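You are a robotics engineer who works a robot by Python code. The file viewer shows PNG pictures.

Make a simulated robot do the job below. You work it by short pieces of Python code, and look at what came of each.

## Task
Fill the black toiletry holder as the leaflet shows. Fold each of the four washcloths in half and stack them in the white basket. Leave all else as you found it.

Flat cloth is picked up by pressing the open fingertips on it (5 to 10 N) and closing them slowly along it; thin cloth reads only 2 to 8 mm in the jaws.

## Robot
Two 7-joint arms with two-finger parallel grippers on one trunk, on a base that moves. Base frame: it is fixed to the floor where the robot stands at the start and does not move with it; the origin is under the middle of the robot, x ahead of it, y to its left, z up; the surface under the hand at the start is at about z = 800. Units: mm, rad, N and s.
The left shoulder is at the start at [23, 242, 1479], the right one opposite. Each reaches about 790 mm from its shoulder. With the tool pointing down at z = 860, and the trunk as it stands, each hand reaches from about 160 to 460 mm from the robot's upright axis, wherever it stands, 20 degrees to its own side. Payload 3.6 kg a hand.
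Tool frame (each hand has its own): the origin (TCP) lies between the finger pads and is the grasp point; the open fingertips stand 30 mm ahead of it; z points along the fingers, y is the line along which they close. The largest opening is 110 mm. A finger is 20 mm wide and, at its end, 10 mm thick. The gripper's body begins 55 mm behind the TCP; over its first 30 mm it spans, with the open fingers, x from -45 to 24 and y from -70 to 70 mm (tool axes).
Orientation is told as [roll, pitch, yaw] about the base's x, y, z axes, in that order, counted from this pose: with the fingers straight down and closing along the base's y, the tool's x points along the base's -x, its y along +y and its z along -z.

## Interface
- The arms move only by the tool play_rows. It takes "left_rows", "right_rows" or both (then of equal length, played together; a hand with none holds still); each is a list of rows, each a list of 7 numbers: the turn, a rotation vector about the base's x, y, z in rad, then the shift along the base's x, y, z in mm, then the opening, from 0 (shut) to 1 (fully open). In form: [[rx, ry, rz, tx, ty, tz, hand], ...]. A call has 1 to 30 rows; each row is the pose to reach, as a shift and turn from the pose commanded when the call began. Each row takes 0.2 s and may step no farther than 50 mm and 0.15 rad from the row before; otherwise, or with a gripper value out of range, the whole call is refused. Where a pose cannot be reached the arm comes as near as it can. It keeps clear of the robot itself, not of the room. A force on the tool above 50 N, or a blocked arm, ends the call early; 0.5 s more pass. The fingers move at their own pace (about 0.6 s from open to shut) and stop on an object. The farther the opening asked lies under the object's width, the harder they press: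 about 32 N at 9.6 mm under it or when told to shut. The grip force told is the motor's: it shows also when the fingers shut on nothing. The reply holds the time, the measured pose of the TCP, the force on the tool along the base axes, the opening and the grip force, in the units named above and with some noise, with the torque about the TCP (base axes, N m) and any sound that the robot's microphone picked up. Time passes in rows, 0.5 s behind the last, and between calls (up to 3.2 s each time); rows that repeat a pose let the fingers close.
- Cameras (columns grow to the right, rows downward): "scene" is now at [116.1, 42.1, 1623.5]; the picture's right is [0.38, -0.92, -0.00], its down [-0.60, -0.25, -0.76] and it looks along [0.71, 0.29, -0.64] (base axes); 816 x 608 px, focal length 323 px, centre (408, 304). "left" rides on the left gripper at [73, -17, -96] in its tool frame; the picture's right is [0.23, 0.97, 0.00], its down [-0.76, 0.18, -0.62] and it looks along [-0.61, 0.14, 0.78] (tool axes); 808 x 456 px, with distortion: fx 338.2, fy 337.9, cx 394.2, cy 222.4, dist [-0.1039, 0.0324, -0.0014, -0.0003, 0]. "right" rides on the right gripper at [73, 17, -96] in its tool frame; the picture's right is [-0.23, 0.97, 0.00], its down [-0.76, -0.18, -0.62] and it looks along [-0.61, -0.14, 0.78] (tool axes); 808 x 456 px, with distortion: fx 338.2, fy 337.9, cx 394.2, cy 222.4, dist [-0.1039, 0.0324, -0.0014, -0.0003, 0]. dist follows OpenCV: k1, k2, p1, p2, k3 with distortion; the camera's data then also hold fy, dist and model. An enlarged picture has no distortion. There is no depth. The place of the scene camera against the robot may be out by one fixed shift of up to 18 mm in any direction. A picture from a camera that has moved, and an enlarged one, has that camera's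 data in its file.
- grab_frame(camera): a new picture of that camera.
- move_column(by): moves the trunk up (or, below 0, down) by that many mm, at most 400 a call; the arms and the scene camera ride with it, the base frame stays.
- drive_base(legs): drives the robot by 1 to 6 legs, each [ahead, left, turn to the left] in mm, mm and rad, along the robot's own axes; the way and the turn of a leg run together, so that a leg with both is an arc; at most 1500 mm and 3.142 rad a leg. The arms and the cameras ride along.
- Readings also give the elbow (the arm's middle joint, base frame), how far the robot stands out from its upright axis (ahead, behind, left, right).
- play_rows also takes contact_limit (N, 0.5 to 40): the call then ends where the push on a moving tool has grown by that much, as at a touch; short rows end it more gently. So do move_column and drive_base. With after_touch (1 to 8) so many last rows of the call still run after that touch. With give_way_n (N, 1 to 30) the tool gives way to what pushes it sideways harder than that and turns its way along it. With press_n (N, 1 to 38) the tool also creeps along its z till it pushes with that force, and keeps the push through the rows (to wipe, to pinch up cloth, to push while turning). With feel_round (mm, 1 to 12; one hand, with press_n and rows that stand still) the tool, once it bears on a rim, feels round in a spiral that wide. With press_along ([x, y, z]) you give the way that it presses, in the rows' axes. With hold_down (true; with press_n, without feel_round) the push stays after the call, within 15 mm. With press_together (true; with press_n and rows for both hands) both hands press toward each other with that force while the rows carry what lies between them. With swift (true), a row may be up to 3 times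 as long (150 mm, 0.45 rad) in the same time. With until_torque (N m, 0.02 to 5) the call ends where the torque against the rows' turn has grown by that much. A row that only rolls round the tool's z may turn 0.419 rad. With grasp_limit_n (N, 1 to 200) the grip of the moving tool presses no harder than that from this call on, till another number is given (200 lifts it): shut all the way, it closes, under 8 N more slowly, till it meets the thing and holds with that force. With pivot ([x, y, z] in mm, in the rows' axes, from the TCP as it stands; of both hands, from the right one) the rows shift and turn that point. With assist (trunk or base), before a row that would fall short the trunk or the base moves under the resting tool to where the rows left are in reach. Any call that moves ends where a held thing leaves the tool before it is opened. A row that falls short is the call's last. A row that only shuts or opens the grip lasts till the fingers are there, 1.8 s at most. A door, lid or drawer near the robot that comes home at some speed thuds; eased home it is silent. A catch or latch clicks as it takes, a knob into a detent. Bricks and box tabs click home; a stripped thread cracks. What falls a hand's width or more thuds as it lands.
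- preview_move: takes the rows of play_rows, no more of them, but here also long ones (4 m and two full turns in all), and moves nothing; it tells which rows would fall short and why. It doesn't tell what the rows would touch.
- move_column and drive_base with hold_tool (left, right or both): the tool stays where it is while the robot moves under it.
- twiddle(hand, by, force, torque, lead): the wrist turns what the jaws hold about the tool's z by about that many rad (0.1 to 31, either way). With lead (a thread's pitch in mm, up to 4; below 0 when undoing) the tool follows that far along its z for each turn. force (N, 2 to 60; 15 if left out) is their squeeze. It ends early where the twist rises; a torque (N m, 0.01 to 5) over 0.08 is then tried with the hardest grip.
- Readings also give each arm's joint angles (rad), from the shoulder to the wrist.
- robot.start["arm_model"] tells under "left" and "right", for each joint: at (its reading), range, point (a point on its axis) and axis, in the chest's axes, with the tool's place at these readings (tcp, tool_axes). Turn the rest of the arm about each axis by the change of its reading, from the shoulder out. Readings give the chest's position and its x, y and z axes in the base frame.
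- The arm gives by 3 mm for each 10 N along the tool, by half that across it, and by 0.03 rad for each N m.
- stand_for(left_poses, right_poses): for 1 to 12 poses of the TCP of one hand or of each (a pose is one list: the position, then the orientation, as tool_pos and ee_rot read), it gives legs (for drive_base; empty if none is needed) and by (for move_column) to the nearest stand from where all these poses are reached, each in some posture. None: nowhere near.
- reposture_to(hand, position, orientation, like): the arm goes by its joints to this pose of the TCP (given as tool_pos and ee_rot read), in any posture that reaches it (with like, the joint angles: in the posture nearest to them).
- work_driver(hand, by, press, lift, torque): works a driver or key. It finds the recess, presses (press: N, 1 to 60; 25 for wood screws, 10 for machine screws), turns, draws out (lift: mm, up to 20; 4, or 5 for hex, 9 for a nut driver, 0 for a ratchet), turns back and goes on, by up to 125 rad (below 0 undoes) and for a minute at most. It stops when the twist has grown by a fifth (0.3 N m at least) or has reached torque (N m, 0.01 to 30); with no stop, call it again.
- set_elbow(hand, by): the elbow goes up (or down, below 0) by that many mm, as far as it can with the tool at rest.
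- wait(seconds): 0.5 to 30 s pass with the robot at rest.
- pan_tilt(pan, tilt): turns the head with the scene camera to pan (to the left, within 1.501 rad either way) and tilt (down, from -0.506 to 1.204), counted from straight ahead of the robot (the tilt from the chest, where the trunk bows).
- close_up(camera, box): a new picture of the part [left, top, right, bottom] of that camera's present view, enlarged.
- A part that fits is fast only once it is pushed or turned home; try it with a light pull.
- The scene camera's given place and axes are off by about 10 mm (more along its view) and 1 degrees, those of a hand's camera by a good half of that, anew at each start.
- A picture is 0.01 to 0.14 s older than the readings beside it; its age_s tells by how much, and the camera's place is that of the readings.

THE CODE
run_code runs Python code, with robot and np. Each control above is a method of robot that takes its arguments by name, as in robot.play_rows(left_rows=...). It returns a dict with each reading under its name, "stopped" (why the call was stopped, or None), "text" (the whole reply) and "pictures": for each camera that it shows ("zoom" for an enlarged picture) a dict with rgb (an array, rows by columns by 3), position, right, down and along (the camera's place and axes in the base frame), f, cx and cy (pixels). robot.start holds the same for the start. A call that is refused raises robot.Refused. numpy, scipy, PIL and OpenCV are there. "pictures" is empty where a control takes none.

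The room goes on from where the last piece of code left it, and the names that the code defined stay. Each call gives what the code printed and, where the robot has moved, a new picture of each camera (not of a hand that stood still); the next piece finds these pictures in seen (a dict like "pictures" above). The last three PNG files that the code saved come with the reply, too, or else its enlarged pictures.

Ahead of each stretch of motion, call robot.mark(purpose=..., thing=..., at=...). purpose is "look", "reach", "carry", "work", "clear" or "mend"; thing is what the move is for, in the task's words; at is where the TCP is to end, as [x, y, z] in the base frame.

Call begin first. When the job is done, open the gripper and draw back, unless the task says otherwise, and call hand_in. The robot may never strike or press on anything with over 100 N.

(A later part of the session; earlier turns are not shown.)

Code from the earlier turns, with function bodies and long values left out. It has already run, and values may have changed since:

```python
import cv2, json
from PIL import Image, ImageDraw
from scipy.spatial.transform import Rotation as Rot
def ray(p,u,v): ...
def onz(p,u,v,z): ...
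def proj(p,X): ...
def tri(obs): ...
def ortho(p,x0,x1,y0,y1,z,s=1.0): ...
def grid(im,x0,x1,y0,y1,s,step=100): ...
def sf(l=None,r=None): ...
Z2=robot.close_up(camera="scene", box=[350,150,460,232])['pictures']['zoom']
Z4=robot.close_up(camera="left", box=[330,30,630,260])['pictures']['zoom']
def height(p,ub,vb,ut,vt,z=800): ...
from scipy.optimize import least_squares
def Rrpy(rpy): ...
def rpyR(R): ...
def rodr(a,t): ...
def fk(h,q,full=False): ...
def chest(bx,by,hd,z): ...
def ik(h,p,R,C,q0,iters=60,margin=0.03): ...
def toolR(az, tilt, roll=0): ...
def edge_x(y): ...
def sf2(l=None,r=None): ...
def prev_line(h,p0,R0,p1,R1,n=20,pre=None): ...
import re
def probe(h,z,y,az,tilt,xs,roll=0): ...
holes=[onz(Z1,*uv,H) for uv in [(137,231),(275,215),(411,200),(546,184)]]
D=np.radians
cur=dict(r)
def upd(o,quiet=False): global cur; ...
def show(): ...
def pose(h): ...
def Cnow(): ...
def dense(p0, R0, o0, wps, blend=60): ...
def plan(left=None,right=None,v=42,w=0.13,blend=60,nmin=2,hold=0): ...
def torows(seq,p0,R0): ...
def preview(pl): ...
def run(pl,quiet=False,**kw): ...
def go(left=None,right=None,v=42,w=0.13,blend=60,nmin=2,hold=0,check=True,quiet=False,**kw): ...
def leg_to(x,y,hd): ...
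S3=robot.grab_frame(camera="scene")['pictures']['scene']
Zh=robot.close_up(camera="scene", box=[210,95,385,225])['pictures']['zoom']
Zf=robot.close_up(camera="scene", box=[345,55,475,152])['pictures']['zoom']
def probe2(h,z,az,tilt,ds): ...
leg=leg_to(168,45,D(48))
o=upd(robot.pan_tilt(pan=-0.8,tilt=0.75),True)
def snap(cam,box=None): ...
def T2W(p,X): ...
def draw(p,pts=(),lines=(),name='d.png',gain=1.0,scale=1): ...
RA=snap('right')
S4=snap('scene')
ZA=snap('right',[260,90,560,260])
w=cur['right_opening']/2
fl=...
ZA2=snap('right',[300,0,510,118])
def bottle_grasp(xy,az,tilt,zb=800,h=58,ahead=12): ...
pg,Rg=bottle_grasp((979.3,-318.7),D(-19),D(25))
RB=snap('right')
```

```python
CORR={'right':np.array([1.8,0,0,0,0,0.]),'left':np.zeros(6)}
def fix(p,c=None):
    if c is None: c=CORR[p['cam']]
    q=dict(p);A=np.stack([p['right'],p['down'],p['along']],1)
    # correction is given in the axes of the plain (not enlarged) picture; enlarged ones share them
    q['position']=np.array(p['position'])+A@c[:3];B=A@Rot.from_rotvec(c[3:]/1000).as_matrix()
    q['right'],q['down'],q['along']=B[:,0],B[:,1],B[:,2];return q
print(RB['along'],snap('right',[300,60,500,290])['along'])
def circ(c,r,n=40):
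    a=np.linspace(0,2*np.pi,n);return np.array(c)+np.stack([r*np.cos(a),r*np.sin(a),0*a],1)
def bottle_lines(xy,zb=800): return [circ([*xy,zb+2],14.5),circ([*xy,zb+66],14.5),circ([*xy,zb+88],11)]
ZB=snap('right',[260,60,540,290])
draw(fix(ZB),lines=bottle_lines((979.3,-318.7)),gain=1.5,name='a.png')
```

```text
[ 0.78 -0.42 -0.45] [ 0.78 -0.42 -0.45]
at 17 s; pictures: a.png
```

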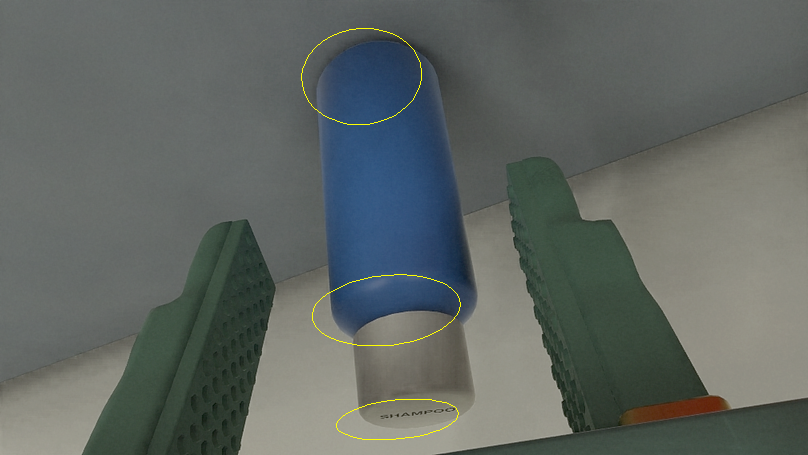

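```python
def fit_cyl(p,lefts,rights,r=14.5):
    def az(uv): o,d=ray(p,*uv);return np.arctan2(d[1],d[0])
    a=np.mean([az(x) for x in lefts]);b=np.mean([az(x) for x in rights]);m=(a+b)/2;dist=r/np.sin(abs(a-b)/2)
    return np.array(p['position'][:2])+dist*np.array([np.cos(m),np.sin(m)]),dist,m
c,dist,m=fit_cyl(fix(ZB),[(317,95),(323,190),(329,290)],[(441,85),(459,190),(476,285)])
print(c,dist,np.degrees(m),'base near rim',onz(fix(ZB),375,41,801))
pg2,Rg=bottle_grasp((979.8,-315.8),D(-19),D(25))
robot.mark(purpose="reach", thing="blue bottle", at=pg2.tolist())
def seq(h,items):
    return {h:[(np.array(p,float),R,o) for p,R,o in items]}
o=run(seq('right',[(pg2,Rg,0.4),(pg2,Rg,0.0),(pg2,Rg,0.0)]),grasp_limit_n=12)
```

```text
[ 980.45 -315.22] 111.35887114117082 -26.886000532660663 base near rim [ 972.35 -310.52  801.  ]
NOTE ["right joints allow a turn about the tool's z of: [2.443, -3.491]"]
t 20.2 stopped: None | base [166.9, 45.6, 0.847] chest [204.0, 88.3, 1178.6]
  left [-39.2, 522.5, 761.7] [0.003, -0.201, 1.25] F [0.1, 0.1, 0.2] open 110.0 grip 0.0 elb [-217.0, 253.3, 991.1] q [-0.702, 0.578, 0.527, 2.178, 1.145, -1.559, 0.841]
  right [974.7, -314.5, 869.3] [0.0, -0.438, -0.327] F [1.0, -0.4, 0.1] open 29.6 grip 10.5 elb [643.2, -252.9, 1172.7] q [0.456, 1.628, -1.072, 0.883, 2.157, -0.733, 0.606]
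at 20 s; pictures: scene, right
```

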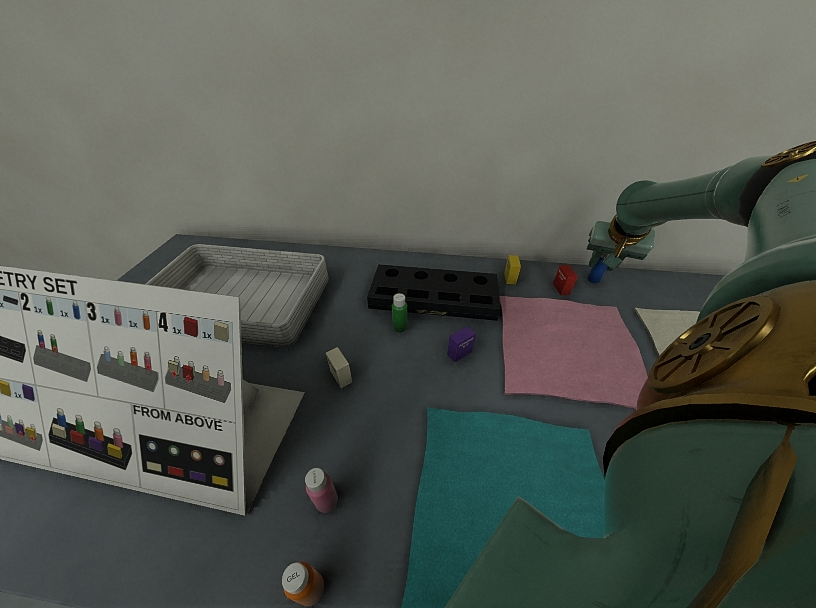

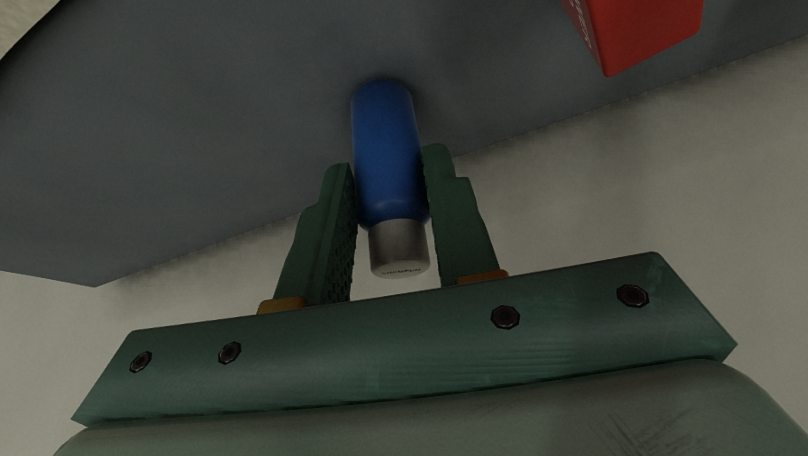

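```python
t,R=pose('right');HELD=R.T@(np.array([984.3,-316.9,800])-t);print(HELD)
def tcp_for(base,R): return np.array(base,float)-R@HELD
R1=toolR(D(20),D(25))
ph=tcp_for([942,180,862],R1)
robot.mark(purpose="carry", thing="blue bottle", at=tcp_for([942,180,810],R1).tolist())
go(right=[(t+[-12,4,92],R,None),(ph+[0,-70,28],toolR(D(16),D(25)),None),(ph,R1,None)],blend=50)
RC=snap('right');ZC=snap('right',[230,0,560,190])
draw(fix(ZC),lines=[circ(h,16.5) for h in holes]+bottle_lines(T2W(ZC,HELD)[0][:2],T2W(ZC,HELD)[0][2]),gain=2.2,name='a.png')
```

```text
[20.46  0.81 66.94]
preview 16 rows: every row is in reach
NOTE ["right joints allow a turn about the tool's z of: [2.094, -4.189]"]
t 24.0 stopped: None | base [166.9, 45.5, 0.847] chest [204.0, 88.5, 1178.5]
  left [-39.2, 522.6, 761.7] [0.003, -0.201, 1.25] F [-0.2, 0.1, 0.2] open 110.0 grip 0.1 elb [-217.0, 253.3, 991.1] q [-0.702, 0.578, 0.527, 2.178, 1.145, -1.559, 0.841]
  right [933.2, 176.5, 930.6] [-0.004, -0.438, 0.349] F [0.7, -0.1, -0.2] open 29.6 grip 9.8 elb [701.9, -45.2, 1251.8] q [-0.951, 2.321, 0.466, 1.33, 1.916, -0.771, 1.148]
at 24 s; pictures: scene, right, a.png
```

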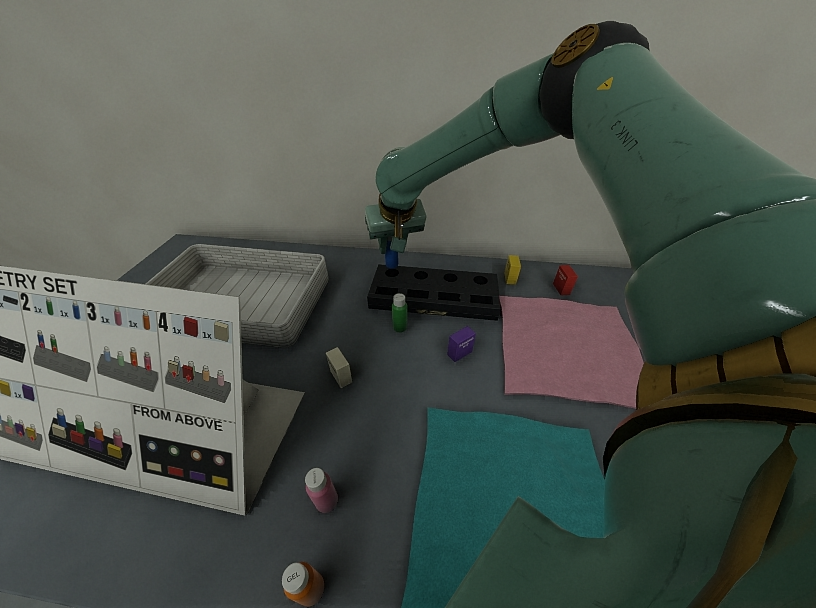

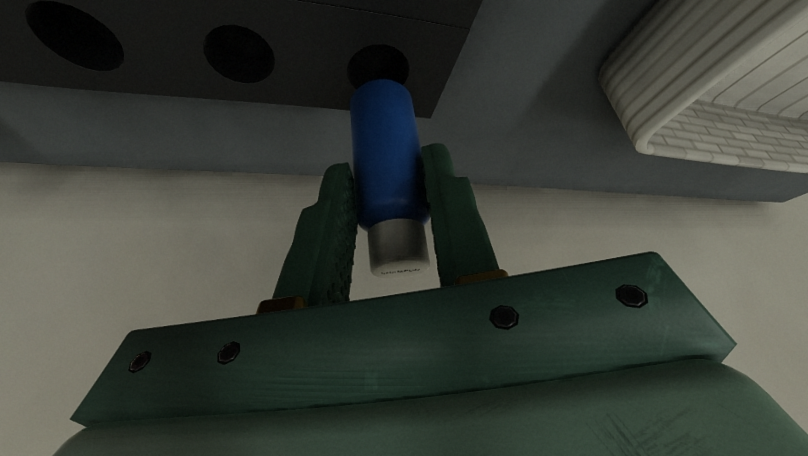

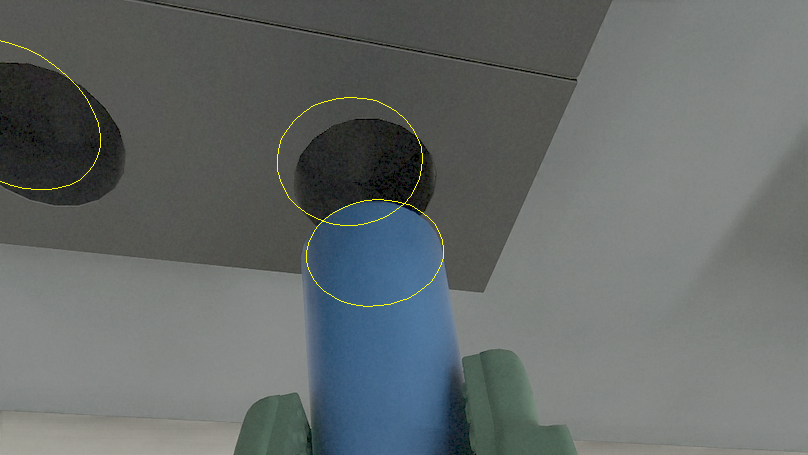

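```python
from scipy.ndimage import gaussian_filter, map_coordinates
def edge_fit(pics,model,x0,free,pol=1,search=(22,10,5),sig=1.5,mask=None,verbose=True,chan=None,minq=0.5):
    """model(x)-> list of (N,3) polylines (closed ones counter-clockwise from above); pol=+1: brighter outside"""
    x=np.array(x0,float);G=[gaussian_filter(np.log((p['rgb'].astype(float)@(chan if chan is not None else np.ones(3)/3))+6),sig) for p in pics]
    def pts(xx):
        P=[];N=[]
        for L in model(xx):
            m=(L[1:]+L[:-1])/2;t=L[1:]-L[:-1];P.append(m);N.append(np.stack([t[:,1],-t[:,0],0*t[:,0]],1)/np.linalg.norm(t,axis=1)[:,None])
        return np.concatenate(P),np.concatenate(N)
    for sr in search:
        P,N=pts(x);obs=[]
        for k,(p,g) in enumerate(zip(pics,G)):
            uv=proj(p,P);T=np.stack([-N[:,1],N[:,0],N[:,2]],1);tt=proj(p,P+T*0.1)-uv;n=np.stack([tt[:,1],-tt[:,0]],1);n/=np.linalg.norm(n,axis=1)[:,None]
            n*=np.sign(((proj(p,P+N*0.1)-uv)*n).sum(1))[:,None]
            s=np.arange(-sr,sr+.01,0.5);Q=uv[:,None]+n[:,None]*s[None,:,None]
            ok=(Q[...,0].min(1)>2)&(Q[...,0].max(1)<g.shape[1]-3)&(Q[...,1].min(1)>2)&(Q[...,1].max(1)<g.shape[0]-3)&((P-p['position'])@p['along']>20)
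            if mask is not None:
                M=mask(p);ok&=map_coordinates(M.astype(float),[Q[...,1],Q[...,0]],order=0,mode='nearest').max(1)<0.5
            v=map_coordinates(g,[Q[...,1],Q[...,0]],order=1,mode='nearest');gr=np.gradient(v,axis=1)*pol
            j=gr.argmax(1);q=gr.max(1)
            if ok.sum()==0: continue
            ok&=(q>minq*np.median(q[ok]))&(j>0)&(j<len(s)-1)
            obs.append((p,np.where(ok)[0],(uv+n*s[j][:,None])[ok],n[ok]))
        def res(f):
            xx=x.copy();xx[free]=f;P,_=pts(xx)
            return np.concatenate([((proj(p,P[i])-e)*n).sum(1) for p,i,e,n in obs])
        sol=least_squares(res,x[free],loss='soft_l1',f_scale=1.0,diff_step=None,x_scale=1.0);x[free]=sol.x
    r=res(sol.x)
    if verbose: print('fit',x.round(2),'n',len(r),'med px',np.median(np.abs(r)).round(2))
    return x
def notblack(p):
    a=gaussian_filter(p['rgb'].astype(float),(2,2,0));return cv2.dilate(((a.max(2)-a.min(2))>14).astype(np.uint8),np.ones((5,5),np.uint8))>0
# holder pose: x,y of hole 1, z of top, yaw (deg), hole radius, slot offset, slot width, slot depth
def hax(x): a=np.radians(x[3]);return np.array([np.cos(a),np.sin(a),0]),np.array([-np.sin(a),np.cos(a),0])
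def hole_c(x,i): f,l=hax(x);return np.array(x[:3])-l*70*i
def slot_c(x,i): f,l=hax(x);return hole_c(x,i)-f*x[5]
def rect(c,f,l,a,b,n=8):
    C=[c+f*a/2-l*b/2,c+f*a/2+l*b/2,c-f*a/2+l*b/2,c-f*a/2-l*b/2]
    return [np.linspace(C[i]*.9+C[(i+1)%4]*.1,C[i]*.1+C[(i+1)%4]*.9,n+1) for i in range(4)]
def hmodel(hs=(0,1,2,3),ss=()):
    def m(x):
        f,l=hax(x);return [circ(hole_c(x,i),x[4]) for i in hs]+sum([rect(slot_c(x,i),f,l,x[7],x[6]) for i in ss],[])
    return m
ZC2=snap('right',[10,0,300,163])
HP=np.array([946,182,835,-5,16.5,68,48,26.])
HP=edge_fit([fix(ZC),fix(ZC2)],hmodel((0,1,2)),HP,[0,1,2,3,4],mask=notblack)
draw(fix(ZC),lines=hmodel()(HP),gain=2.2,name='a.png');draw(fix(ZC2),lines=hmodel()(HP),gain=2.2,name='b.png')
print('bottle base now',T2W(ZC,HELD))
xs=edge_fit([Zh],hmodel((0,1,2,3),(1,2,3)),[942,177,835,-5,16.5,68,48,26.],[0,1,2,3,4,5,6,7],mask=notblack,search=(10,5,3))
draw(Zh,lines=hmodel((0,1,2,3),(0,1,2,3))(xs),gain=2.2,name='c.png')
```

```text
fit [947.23 180.75 834.52  -5.26  16.64  68.    48.    26.  ] n 118 med px 0.49
bottle base now [[942.28 180.38 861.3 ]]
fit [945.45 178.03 835.71  -5.11  16.51  67.75  48.56  25.24] n 250 med px 0.13
at 24 s; pictures: a.png, b.png, c.png
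```

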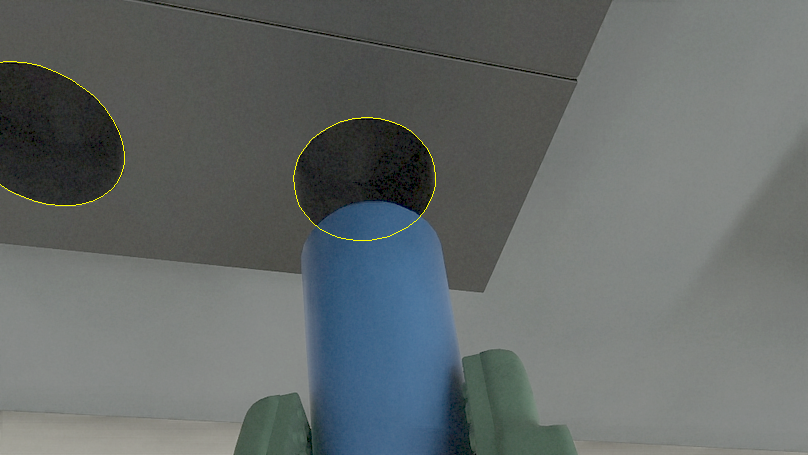

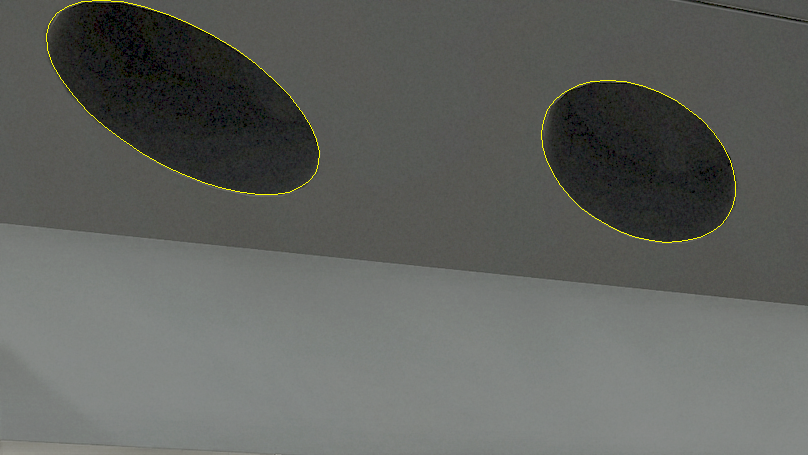

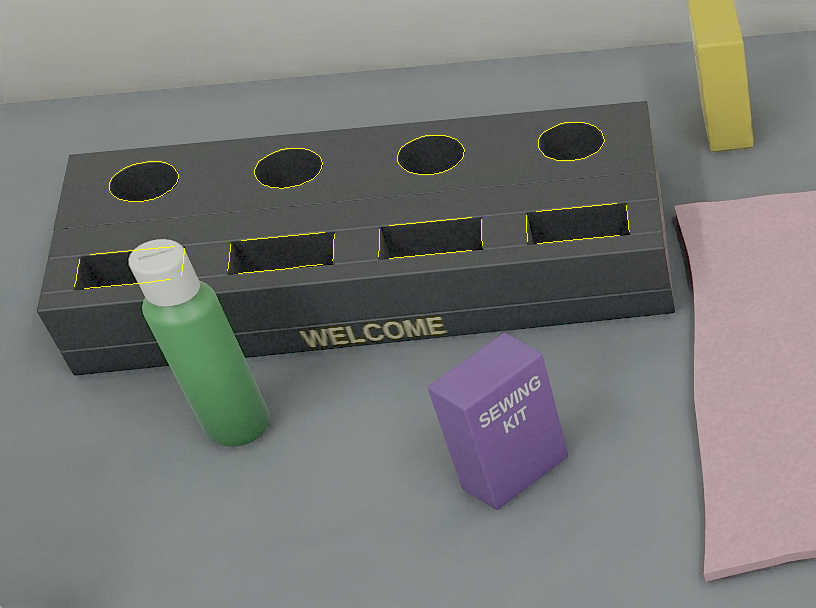

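```python
HELD[1]-=0.5
R1=toolR(D(20),D(25))
a=tcp_for([947.2,180.7,845],R1);b=tcp_for([947.2,180.7,806],R1)
robot.mark(purpose="carry", thing="blue bottle", at=b.tolist())
go(right=[(a,R1,None),(b,R1,None)],v=6,blend=6,contact_limit=4)
print('base',T2W({'tool':pose('right')},HELD))
```

```text
preview 12 rows: every row is in reach
NOTE ["right joints allow a turn about the tool's z of: [2.094, -4.189]", "stopped in row 11 (right hand): the force on the tool changed by as much as was asked; the commanded pose now lies on the row's line, as far along as the tool got"]
t 26.9 stopped: stopped in row 11 (right hand): the force on the tool changed by as much as was asked; the commanded pose now lies on the row's line, as far along as the tool got | base [167.0, 45.6, 0.847] chest [203.7, 88.4, 1178.5]
  left [-39.4, 522.6, 761.6] [0.002, -0.201, 1.25] F [0.0, 0.2, 0.5] open 110.0 grip 0.0 elb [-217.0, 253.3, 991.1] q [-0.702, 0.578, 0.529, 2.178, 1.145, -1.559, 0.841]
  right [938.1, 177.5, 885.3] [0.006, -0.434, 0.346] F [-0.5, 0.6, 1.7] open 29.6 grip 10.0 elb [707.0, -28.8, 1223.1] q [-1.094, 2.349, 0.49, 1.241, 1.906, -0.674, 1.112]
base [[946.87 181.42 815.96]]
at 27 s; pictures: scene, right
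```

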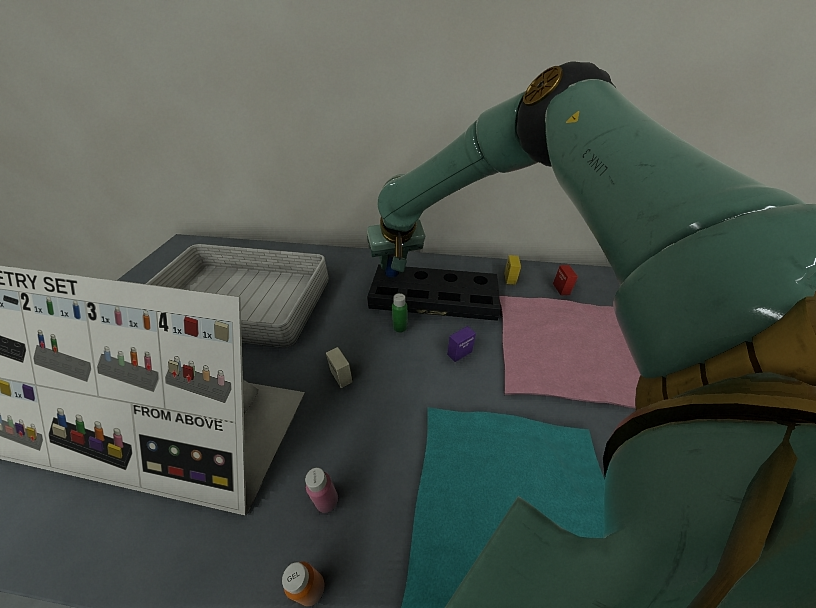

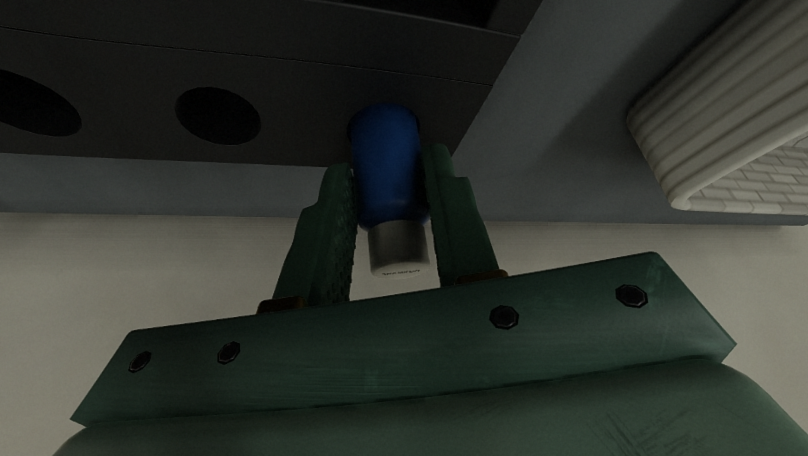

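```python
RD=snap('right')
c,dist,m=fit_cyl(Zh,[(146,315),(205,430)],[(217,295),(268,418)],r=15);print('green scene',c,onz(Zh,156,255,889))
gxy=onz(Zh,156,255,889)[:2]+[1.8,2.7]
t,R=pose('right')
robot.mark(purpose="clear", thing="blue bottle", at=(t+[-22,-8,66]).tolist())
run(seq('right',[(t,R,0.45),(t,R,0.5)]),quiet=True)
pg,Rg=bottle_grasp(gxy,D(25),D(25));print(pg)
robot.mark(purpose="reach", thing="green bottle", at=pg.tolist())
go(right=[(t+[-25,-9,72],R,0.5),(pg-Rg[:,2]*85,Rg,0.55),(pg,Rg,0.5)],v=36,blend=45)
ZB=snap('right',[260,60,540,290])
draw(fix(ZB),lines=bottle_lines(gxy),gain=1.5,name='a.png')
```

```text
green scene [813.73 153.4 ] [798.95 149.49 889.  ]
NOTE ["right joints allow a turn about the tool's z of: [2.094, -4.189]"]
[796.16 150.04 868.88]
preview 10 rows: every row is in reach
NOTE ["right joints allow a turn about the tool's z of: [1.222, -5.236]"]
t 30.4 stopped: None | base [166.9, 45.5, 0.847] chest [204.0, 88.3, 1178.2]
  left [-39.3, 522.5, 761.7] [0.003, -0.201, 1.25] F [-0.1, 0.2, 0.4] open 110.0 grip 0.0 elb [-217.0, 253.3, 991.1] q [-0.702, 0.578, 0.529, 2.18, 1.147, -1.56, 0.841]
  right [795.9, 149.5, 868.6] [-0.007, -0.438, 0.436] F [0.6, 0.0, 0.2] open 54.6 grip 0.1 elb [699.8, -75.1, 1256.9] q [-0.866, 2.246, 0.312, 1.923, 1.18, -0.768, 1.918]
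at 30 s; pictures: scene, right, a.png
```

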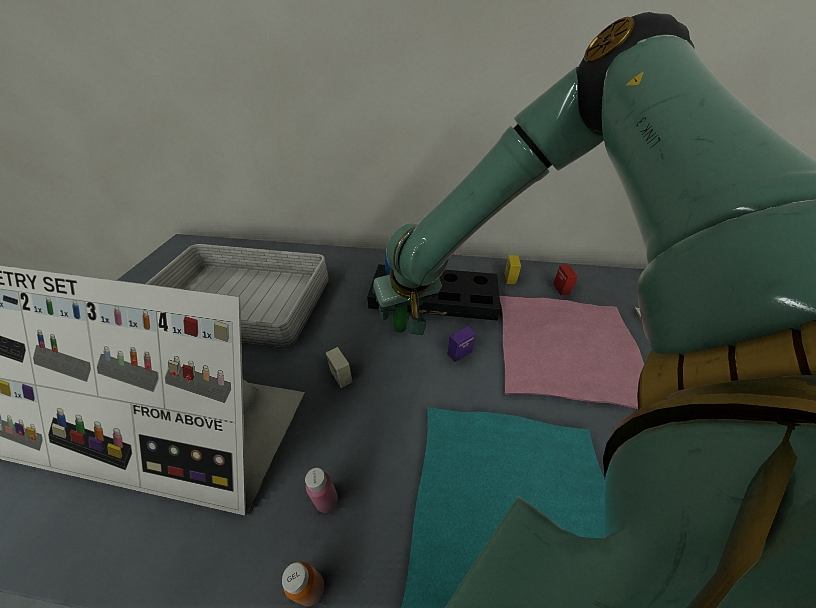

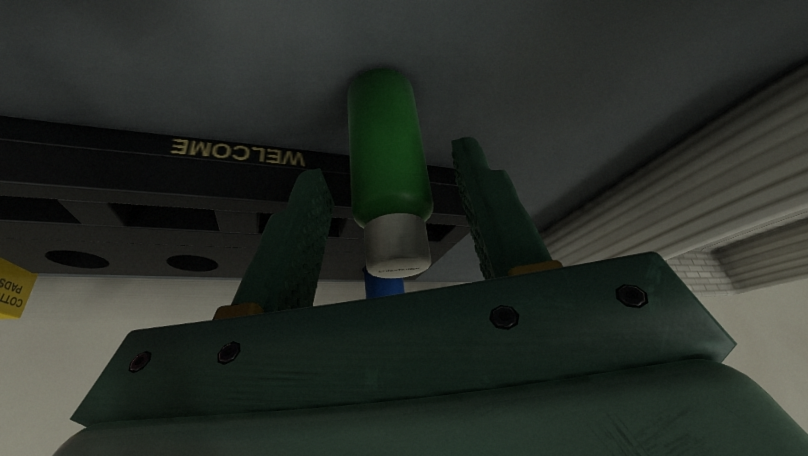

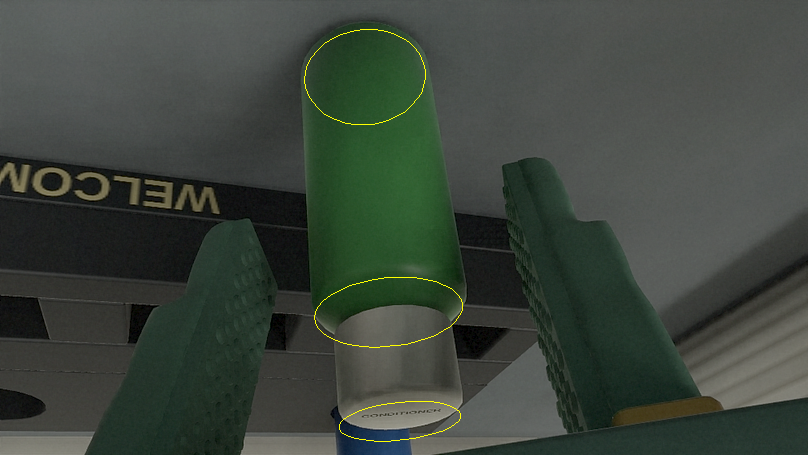

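```python
def grasp(h='right',shift=(0,0,0),n=12,mid=0.35):
    t,R=pose(h);p=t+np.array(shift,float)
    return run(seq(h,[(p,R,mid),(p,R,0.0),(p,R,0.0)]),grasp_limit_n=n,quiet=True)
def brief(h='right'):
    print('t',cur['time_s'],h,cur[h+'_tool_pos'],cur[h+'_ee_rot'],'F',cur[h+'_force'],'open',cur[h+'_opening'],'grip',cur[h+'_grasp_force'],'elb',cur[h+'_elbow'],'q',cur[h+'_joint angles'],'| stopped:',cur.get('stopped'))
def show():
    for h in ACTIVE: brief(h)
ACTIVE=['right']
c,dist,m=fit_cyl(fix(ZB),[(302,85),(306,190),(311,290)],[(433,75),(450,180),(466,285)],r=15)
print(c,dist,np.degrees(m),'base near rim',onz(fix(ZB),360,21,801))
grasp();brief()
t,R=pose('right');HELD=R.T@(np.array([*c,800])-t);print(HELD)
R1=toolR(D(17),D(25))
ph=tcp_for(hole_c(HP,1)+[0,0,20],R1)
robot.mark(purpose="carry", thing="green bottle", at=(ph-[0,0,40]).tolist())
go(right=[(t+[0,-5,68],R,None),(ph+[-45,2,12],R1,None),(ph,R1,None)],v=34,blend=40)
def look_hole(i,HP0,hs=(0,1,2,3),ss=()):
    Z=snap('right',[230,0,560,190]);Z2=snap('right',[0,0,330,190])
    x=edge_fit([fix(Z),fix(Z2)],hmodel(hs,ss),HP0,[0,1,2,3],mask=notblack,search=(14,8,4))
    B=T2W(Z,HELD)[0];print('hole',hole_c(x,i),'base',B)
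    draw(fix(Z),lines=hmodel(hs,ss)(x)+[circ(B+[0,0,2.5],15),circ(B+[0,0,30],15)],gain=2.2,name='a.png')
    return x,Z
HP[4:]=[16.55,67.75,48.5,25.3]
HP2,ZC=look_hole(1,HP,hs=(1,2,3))
```

```text
[796.63 151.48] 108.48413571329515 15.52369330999103 base near rim [785.35 148.1  801.  ]
NOTE ["right joints allow a turn about the tool's z of: [1.222, -5.236]"]
t 32.9 right [795.1, 150.5, 868.8] [-0.002, -0.436, 0.433] F [0.8, -0.1, 0.3] open 29.9 grip 9.6 elb [699.8, -75.1, 1256.9] q [-0.866, 2.244, 0.314, 1.925, 1.18, -0.766, 1.92] | stopped: None
[27.43  0.38 63.12]
preview 9 rows: every row is in reach
NOTE ["right joints allow a turn about the tool's z of: [2.443, -4.189]"]
t 35.2 right [940.4, 109.7, 923.3] [0.004, -0.438, 0.302] F [0.7, -0.2, -0.6] open 29.9 grip 9.5 elb [699.0, -92.1, 1255.1] q [-0.841, 2.19, 0.332, 1.421, 1.848, -0.716, 1.131] | stopped: None
fit [947.07 181.16 834.27  -5.27  16.55  67.75  48.5   25.3 ] n 108 med px 0.48
hole [940.64 111.45 834.27] base [942.06 110.88 854.51]
at 35 s; pictures: scene, right, a.png
```

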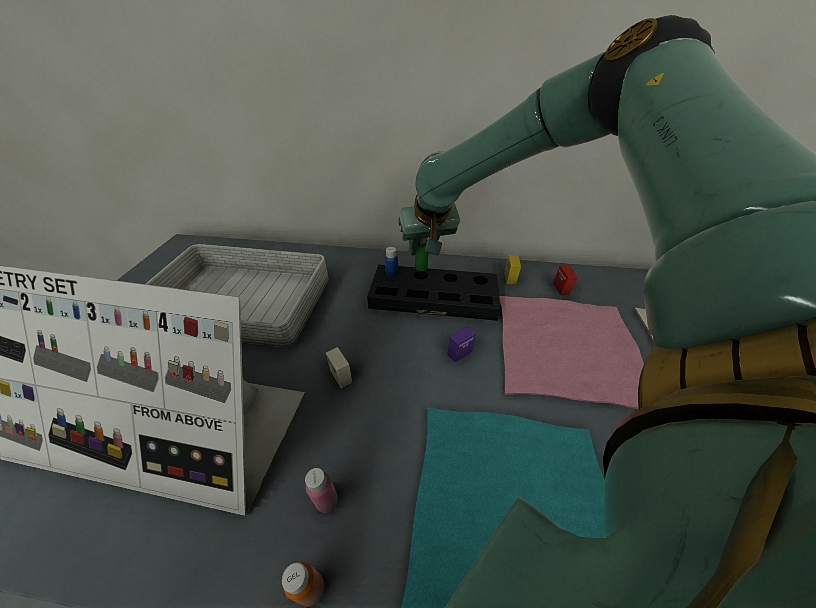

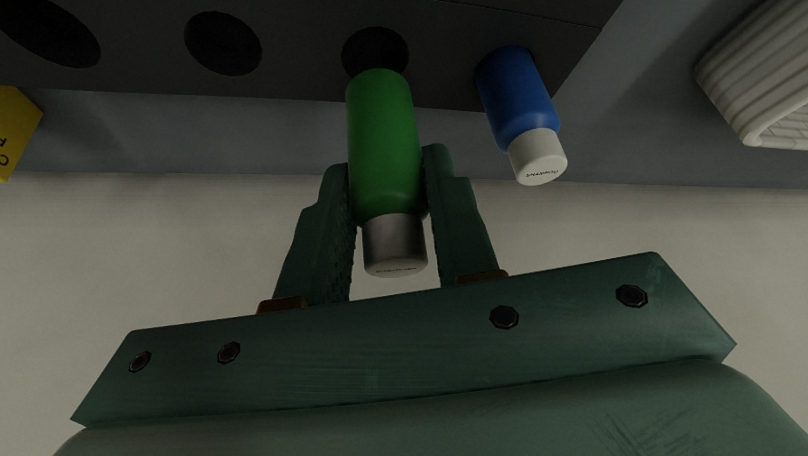

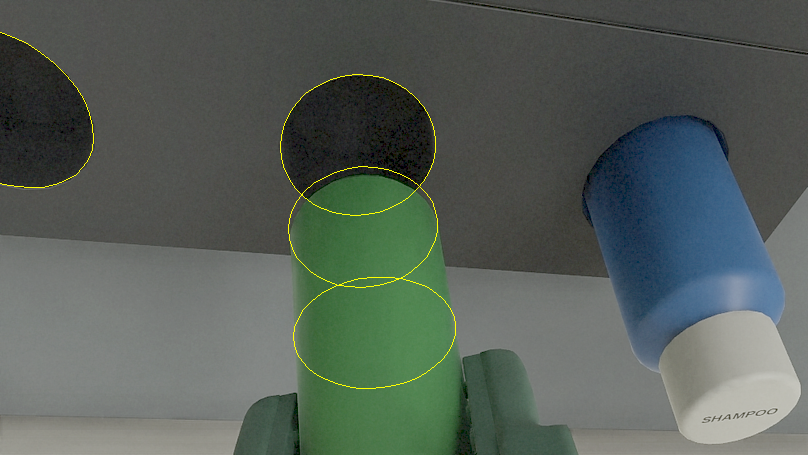

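```python
def ztop(p,u,v,xy):
    o,d=ray(p,u,v);t=((np.array(xy[:2])-o[:2])@d[:2])/(d[:2]@d[:2]);return o+t*d
print('blue cap top',ztop(fix(ZC),740,415,hole_c(HP2,0)))
t,R=pose('right');HELD=HELD+R.T@np.array([1.2,0.15,0])
def insert(c,R,zlow=808,lim=4):
    a=tcp_for([c[0],c[1],843],R);b=tcp_for([c[0],c[1],zlow],R)
    o=go(right=[(a,R,None),(b,R,None)],v=6,blend=5,contact_limit=lim)
    B=T2W({'tool':pose('right')},HELD)[0];print('base',B);return B
B=insert(hole_c(HP2,1),R1)
```

```text
blue cap top [947.29 180.87 900.37]
preview 10 rows: every row is in reach
NOTE ["right joints allow a turn about the tool's z of: [2.443, -4.189]", "stopped in row 10 (right hand): the force on the tool changed by as much as was asked; the commanded pose now lies on the row's line, as far along as the tool got"]
t 37.9 right [937.7, 111.2, 882.9] [-0.005, -0.433, 0.297] F [0.1, -0.6, 1.8] open 29.9 grip 8.9 elb [704.8, -73.0, 1238.2] q [-0.965, 2.231, 0.339, 1.379, 1.794, -0.618, 1.178] | stopped: stopped in row 10 (right hand): the force on the tool changed by as much as was asked; the commanded pose now lies on the row's line, as far along as the tool got
base [940.41 111.86 814.09]
at 38 s; pictures: scene, right
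```

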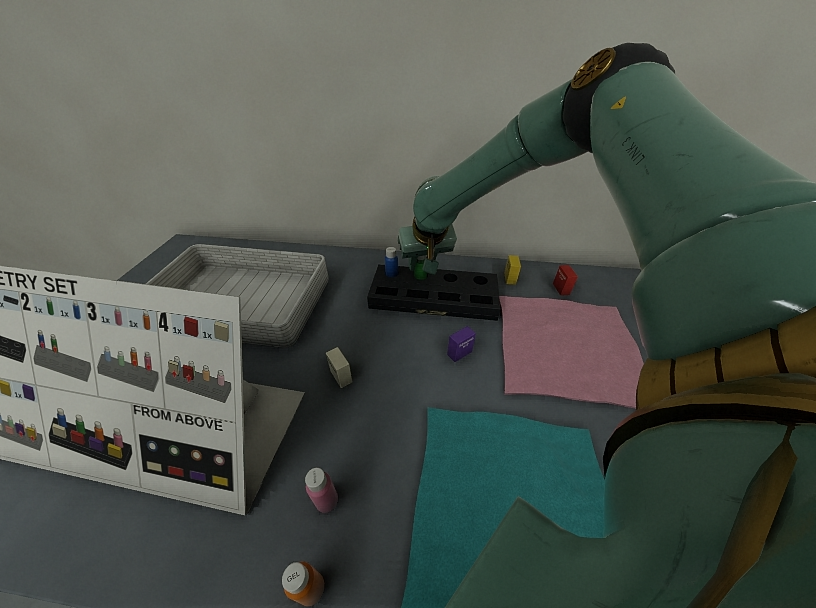

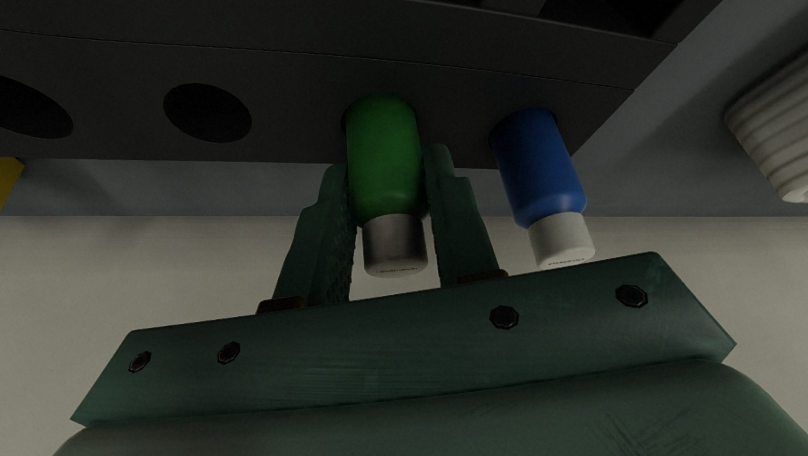

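```python
Zs=snap('scene',[250,440,400,608])
print('pink',onz(S3,185,301,888),onz(S4,316,476,888),onz(Z4,348,369,888))
print('orange',onz(S3,181,360,888),onz(S4,294,576,888),onz(Z4,429,168,888))
t,R=pose('right')
for nm,xy,az in(('pink',(462,234),70),('orange',(368,232),85)):
    pg,Rg=bottle_grasp(xy,D(az),0)
    pl_=plan(right=[(t+[-25,-8,75],R,0.5),(pg+[20,-10,85],Rg,0.55),(pg,Rg,0.5)],v=42,blend=50)
    preview(pl_)
    q=np.array(cur['right_joint angles']);C=Cnow()
    for p,R_,o in pl_['right']: q,e,er,P=ik('right',p,R_,C,q)
    print(q,e,P[3])
```

```text
pink [466.58 231.19 888.  ] [468.77 232.75 888.  ] [460.33 237.6  888.  ]
orange [374.71 228.56 888.  ] [373.76 231.01 888.  ] [367.45 235.63 888.  ]
preview 17 rows: right hand would fall short: row 15, 16, 17 (row 15: joint 1, 2 at its end (1 is at the shoulder); short by 31.0 mm and 0.0 rad; another posture of the arm reaches the last pose; with assist the robot looks for a place from which the rows are in reach)
[-1.12  2.54  0.92  2.3   1.67 -1.16  1.71] 55.71044340850872 [ 690.78   34.69 1237.15]
preview 19 rows: right hand would fall short: row 15, 16, 17, 18, 19 (row 15: joint 1, 2 at its end (1 is at the shoulder); short by 34.0 mm and 0.07 rad; the last pose is in reach with the trunk moved by 50.0 mm; with assist the robot looks for a place from which the rows are in reach)
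[-1.12  2.54  1.    2.44  1.61 -1.19  1.71] 113.44501272432656 [ 690.01   35.62 1239.37]
at 38 s; pictures: scene, 129_zoom.png
```

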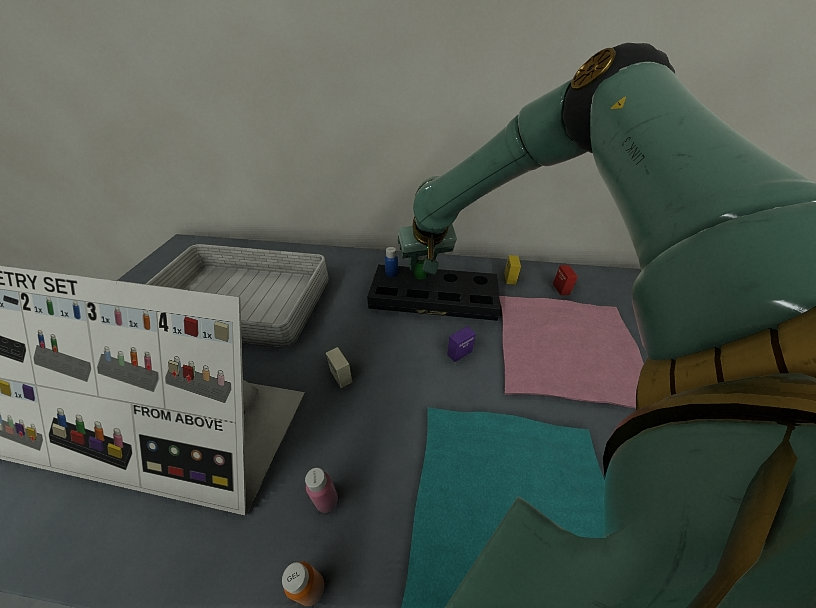

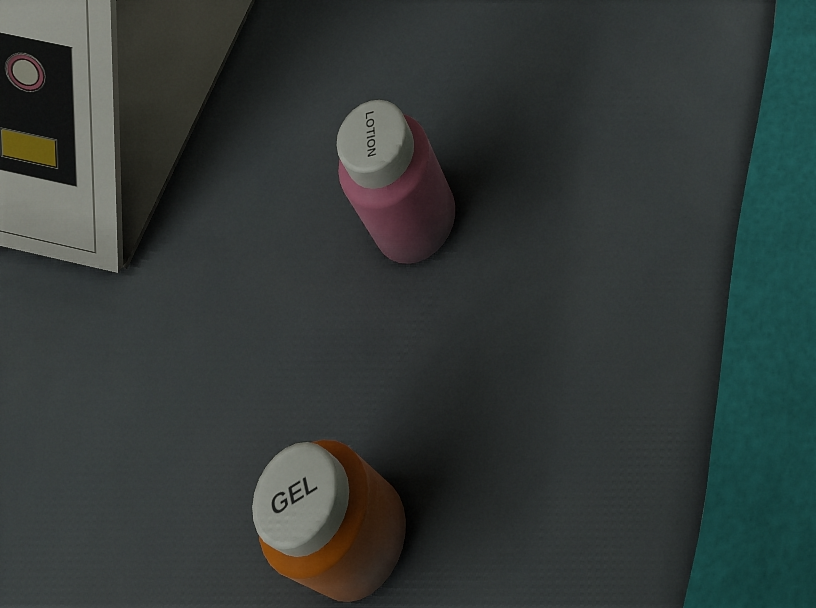

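```python
def jline(h,qa,qb,C,n=11):
    for s in np.linspace(0,1,n):
        q=np.array(qa)*(1-s)+np.array(qb)*s;p,R,P,A=fk(h,q,True);W=lambda x:C[1]@x+C[0]
        print(round(s,1),'tcp',W(p).round(),'z',(C[1]@R)[:,2].round(2),'wrist',W(P[5]).round(),'elb',W(P[3]).round())
C=Cnow();t,R=pose('right')
pa=t+[-40,-12,95]
qa,e,er,P=ik('right',pa,R,C,cur['right_joint angles']);print(qa,e)
pg,Rg=bottle_grasp((466,234),D(65),0);pb=pg+[0,0,110]
for q0 in ([0.82,0.45,-1.23,2.19,1.55,-2.29,2.02],[1.3,0.8,-1.7,2.2,1.7,-1.9,2.0],[1.7,0.8,-2.0,2.2,1.9,-1.6,2.0]):
    qb,e,er,P=ik('right',pb,Rg,C,q0);print('qb',qb,e,P[3]);jline('right',qa,qb,C,9)
```

```text
[-0.52  2.15  0.18  1.68  1.8  -0.86  1.3 ] 0.0254055703230032
qb [ 1.36  0.53 -1.23  2.3   2.35 -2.42  2.33] 0.06744745609513852 [ 675.74   53.82 1084.11]
0.0 tcp [898.  99. 978.] z [ 0.4   0.12 -0.91] wrist [ 821.   77. 1150.] elb [ 678. -130. 1295.]
0.1 tcp [872.  25. 956.] z [ 0.28  0.05 -0.96] wrist [ 819.   15. 1138.] elb [ 665. -193. 1268.]
0.2 tcp [818.   2. 918.] z [ 0.09  0.07 -0.99] wrist [ 801.  -10. 1106.] elb [ 654. -233. 1219.]
0.4 tcp [752.  26. 885.] z [-0.11  0.11 -0.99] wrist [ 774.    4. 1073.] elb [ 649. -243. 1158.]
0.5 tcp [682.  77. 873.] z [-0.29  0.13 -0.95] wrist [ 737.   52. 1053.] elb [ 654. -222. 1100.]
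0.6 tcp [614. 134. 885.] z [-0.39  0.09 -0.92] wrist [ 688.  116. 1059.] elb [ 664. -172. 1057.]
0.8 tcp [553. 181. 913.] z [-0.38  0.02 -0.92] wrist [ 625.  178. 1088.] elb [ 675. -103. 1038.]
0.9 tcp [503. 214. 947.] z [-0.24 -0.03 -0.97] wrist [ 549.  220. 1131.] elb [ 681.  -24. 1048.]
1.0 tcp [466. 234. 980.] z [ 0. -0. -1.] wrist [ 466.  234. 1170.] elb [ 676.   54. 1084.]
qb [ 1.65  0.58 -1.52  2.3   2.18 -1.98  2.08] 0.0008827498450516653 [ 690.7    51.85 1157.8 ]
0.0 tcp [898.  99. 978.] z [ 0.4   0.12 -0.91] wrist [ 821.   77. 1150.] elb [ 678. -130. 1295.]
0.1 tcp [878.  27. 962.] z [ 0.31  0.09 -0.95] wrist [ 820.   11. 1142.] elb [ 662. -195. 1271.]
0.2 tcp [830.  10. 925.] z [ 0.15  0.14 -0.98] wrist [ 802.  -15. 1111.] elb [ 651. -235. 1223.]
0.4 tcp [767.  45. 892.] z [-0.04  0.22 -0.97] wrist [ 775.    3. 1077.] elb [ 650. -243. 1164.]
0.5 tcp [696. 108. 883.] z [-0.22  0.27 -0.94] wrist [ 738.   57. 1061.] elb [ 659. -217. 1111.]
0.6 tcp [621. 173. 899.] z [-0.35  0.25 -0.9 ] wrist [ 687.  125. 1071.] elb [ 675. -164. 1077.]
0.8 tcp [550. 217. 929.] z [-0.37  0.16 -0.91] wrist [ 621.  187. 1103.] elb [ 692.  -93. 1073.]
0.9 tcp [495. 235. 959.] z [-0.26  0.06 -0.96] wrist [ 544.  224. 1142.] elb [ 699.  -17. 1102.]
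1.0 tcp [466. 234. 980.] z [ 0. -0. -1.] wrist [ 466.  234. 1170.] elb [ 691.   52. 1158.]
qb [ 1.91  0.56 -1.78  2.3   2.12 -1.66  1.93] 0.017521949593897045 [ 686.75   54.08 1222.22]
0.0 tcp [898.  99. 978.] z [ 0.4   0.12 -0.91] wrist [ 821.   77. 1150.] elb [ 678. -130. 1295.]
0.1 tcp [882.  28. 965.] z [ 0.32  0.12 -0.94] wrist [ 821.    6. 1143.] elb [ 660. -198. 1272.]
0.2 tcp [835.  17. 927.] z [ 0.17  0.2  -0.97] wrist [ 803.  -20. 1110.] elb [ 649. -239. 1222.]
0.4 tcp [771.  64. 895.] z [-0.02  0.32 -0.95] wrist [ 774.    4. 1076.] elb [ 650. -242. 1162.]
0.5 tcp [695. 140. 892.] z [-0.21  0.39 -0.9 ] wrist [ 735.   66. 1062.] elb [ 664. -210. 1112.]
0.6 tcp [612. 209. 915.] z [-0.36  0.37 -0.86] wrist [ 680.  139. 1078.] elb [ 684. -150. 1089.]
0.8 tcp [534. 247. 947.] z [-0.4   0.26 -0.88] wrist [ 611.  199. 1114.] elb [ 701.  -76. 1101.]
0.9 tcp [480. 252. 969.] z [-0.29  0.11 -0.95] wrist [ 534.  230. 1150.] elb [ 705.   -3. 1149.]
1.0 tcp [466. 234. 980.] z [ 0.  0. -1.] wrist [ 466.  234. 1170.] elb [ 687.   54. 1222.]
at 38 s; pictures: none, as the robot has not moved
```

```python
def jpath(h,qa,qb,C,n=25):
    out=[]
    for s in np.linspace(0,1,n):
        q=np.array(qa)*(1-s)+np.array(qb)*s;p,R,P,A=fk(h,q,True);out.append(np.r_[C[1]@p+C[0],C[1]@P[3]+C[0],C[1]@P[5]+C[0]])
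    return np.array(out)
def simrows(h,sq,q,C):
    worst=0
    for p,R_,o in sq: q,e,er,P=ik(h,p,R_,C,q);worst=max(worst,e+300*er)
    return q,worst,P
res=[]
for pa in ([880,90,1000],[850,60,1020],[820,40,1020],[780,20,1000],[780,20,1040],[740,30,1020],[700,60,1020],[850,60,1060]):
  for tl in (25,10):
    Ra=toolR(D(25),D(tl))
    pl_=plan(right=[(t+[-25,-8,75],R,0.5),(pa,Ra,0.55)],blend=50)
    qa,wst,P=simrows('right',pl_['right'],cur['right_joint angles'],C)
    for zb in (960,1000):
      for q0 in ([1.36,0.53,-1.23,2.3,2.35,-2.42,2.33],[1.65,0.58,-1.52,2.3,2.18,-1.98,2.08],[1.91,0.56,-1.78,2.3,2.12,-1.66,1.93],[2.2,0.5,-2.1,2.3,2.1,-1.3,1.8]):
        qb,e,er,P=ik('right',[466,234,zb],Rg,C,q0)
        J=jpath('right',qa,qb,C);L=np.linalg.norm(np.diff(J[:,:3],axis=0),axis=1).sum()+np.linalg.norm(pa-t)
        res.append((J[:,2].min()-min(pa[2],zb),J[:,2].min(),L,J[:,1].max(),pa,tl,zb,qa.round(2),qb.round(2)))
res.sort(key=lambda r:-r[0])
for r_ in res[:14]: print([np.round(x) if np.ndim(x)==0 else x for x in r_])
```

```text
[np.float64(0.0), np.float64(960.0), np.float64(654.0), np.float64(246.0), [700, 60, 1020], np.int64(25), np.int64(960), array([ 0.21,  2.18, -0.28,  2.48,  1.56, -1.01,  1.75]), array([ 2.15,  0.46, -2.09,  2.29,  2.02, -1.28,  1.78])]
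[np.float64(0.0), np.float64(960.0), np.float64(655.0), np.float64(244.0), [700, 60, 1020], np.int64(10), np.int64(960), array([ 0.11,  2.16, -0.15,  2.32,  2.03, -1.13,  1.44]), array([ 2.15,  0.46, -2.09,  2.29,  2.02, -1.28,  1.78])]
[np.float64(-1.0), np.float64(959.0), np.float64(699.0), np.float64(252.0), [780, 20, 1040], np.int64(25), np.int64(960), array([ 0.44,  2.12, -0.51,  2.24,  1.76, -0.99,  1.28]), array([ 2.15,  0.46, -2.09,  2.29,  2.02, -1.28,  1.78])]
[np.float64(-5.0), np.float64(955.0), np.float64(664.0), np.float64(247.0), [740, 30, 1020], np.int64(25), np.int64(960), array([ 0.38,  2.15, -0.5 ,  2.39,  1.59, -0.94,  1.5 ]), array([ 2.15,  0.46, -2.09,  2.29,  2.02, -1.28,  1.78])]
[np.float64(-6.0), np.float64(954.0), np.float64(707.0), np.float64(252.0), [780, 20, 1040], np.int64(10), np.int64(960), array([ 0.27,  2.06, -0.3 ,  2.05,  2.17, -1.28,  1.13]), array([ 2.15,  0.46, -2.09,  2.29,  2.02, -1.28,  1.78])]
[np.float64(-6.0), np.float64(954.0), np.float64(670.0), np.float64(246.0), [740, 30, 1020], np.int64(10), np.int64(960), array([ 0.25,  2.1 , -0.32,  2.21,  2.07, -1.18,  1.26]), array([ 2.15,  0.46, -2.09,  2.29,  2.02, -1.28,  1.78])]
[np.float64(-8.0), np.float64(952.0), np.float64(759.0), np.float64(274.0), [850, 60, 1060], np.int64(25), np.int64(960), array([ 0.08,  2.  , -0.08,  1.92,  1.91, -1.14,  1.16]), array([ 2.15,  0.46, -2.09,  2.29,  2.02, -1.28,  1.78])]
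[np.float64(-8.0), np.float64(952.0), np.float64(613.0), np.float64(234.0), [700, 60, 1020], np.int64(10), np.int64(960), array([ 0.11,  2.16, -0.15,  2.32,  2.03, -1.13,  1.44]), array([ 1.86,  0.56, -1.8 ,  2.29,  2.04, -1.65,  1.93])]
[np.float64(-9.0), np.float64(951.0), np.float64(615.0), np.float64(234.0), [700, 60, 1020], np.int64(25), np.int64(960), array([ 0.21,  2.18, -0.28,  2.48,  1.56, -1.01,  1.75]), array([ 1.86,  0.56, -1.8 ,  2.29,  2.04, -1.65,  1.93])]
[np.float64(-14.0), np.float64(946.0), np.float64(664.0), np.float64(236.0), [780, 20, 1040], np.int64(25), np.int64(960), array([ 0.44,  2.12, -0.51,  2.24,  1.76, -0.99,  1.28]), array([ 1.86,  0.56, -1.8 ,  2.29,  2.04, -1.65,  1.93])]
[np.float64(-17.0), np.float64(983.0), np.float64(640.0), np.float64(244.0), [700, 60, 1020], np.int64(10), np.int64(1000), array([ 0.11,  2.16, -0.15,  2.32,  2.03, -1.13,  1.44]), array([ 2.25,  0.48, -2.04,  2.3 ,  2.17, -1.33,  1.74])]
[np.float64(-17.0), np.float64(943.0), np.float64(631.0), np.float64(234.0), [740, 30, 1020], np.int64(25), np.int64(960), array([ 0.38,  2.15, -0.5 ,  2.39,  1.59, -0.94,  1.5 ]), array([ 1.86,  0.56, -1.8 ,  2.29,  2.04, -1.65,  1.93])]
[np.float64(-17.0), np.float64(943.0), np.float64(631.0), np.float64(234.0), [740, 30, 1020], np.int64(10), np.int64(960), array([ 0.25,  2.1 , -0.32,  2.21,  2.07, -1.18,  1.26]), array([ 1.86,  0.56, -1.8 ,  2.29,  2.04, -1.65,  1.93])]
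[np.float64(-17.0), np.float64(943.0), np.float64(669.0), np.float64(236.0), [780, 20, 1040], np.int64(10), np.int64(960), array([ 0.27,  2.06, -0.3 ,  2.05,  2.17, -1.28,  1.13]), array([ 1.86,  0.56, -1.8 ,  2.29,  2.04, -1.65,  1.93])]
at 38 s; pictures: none, as the robot has not moved
```

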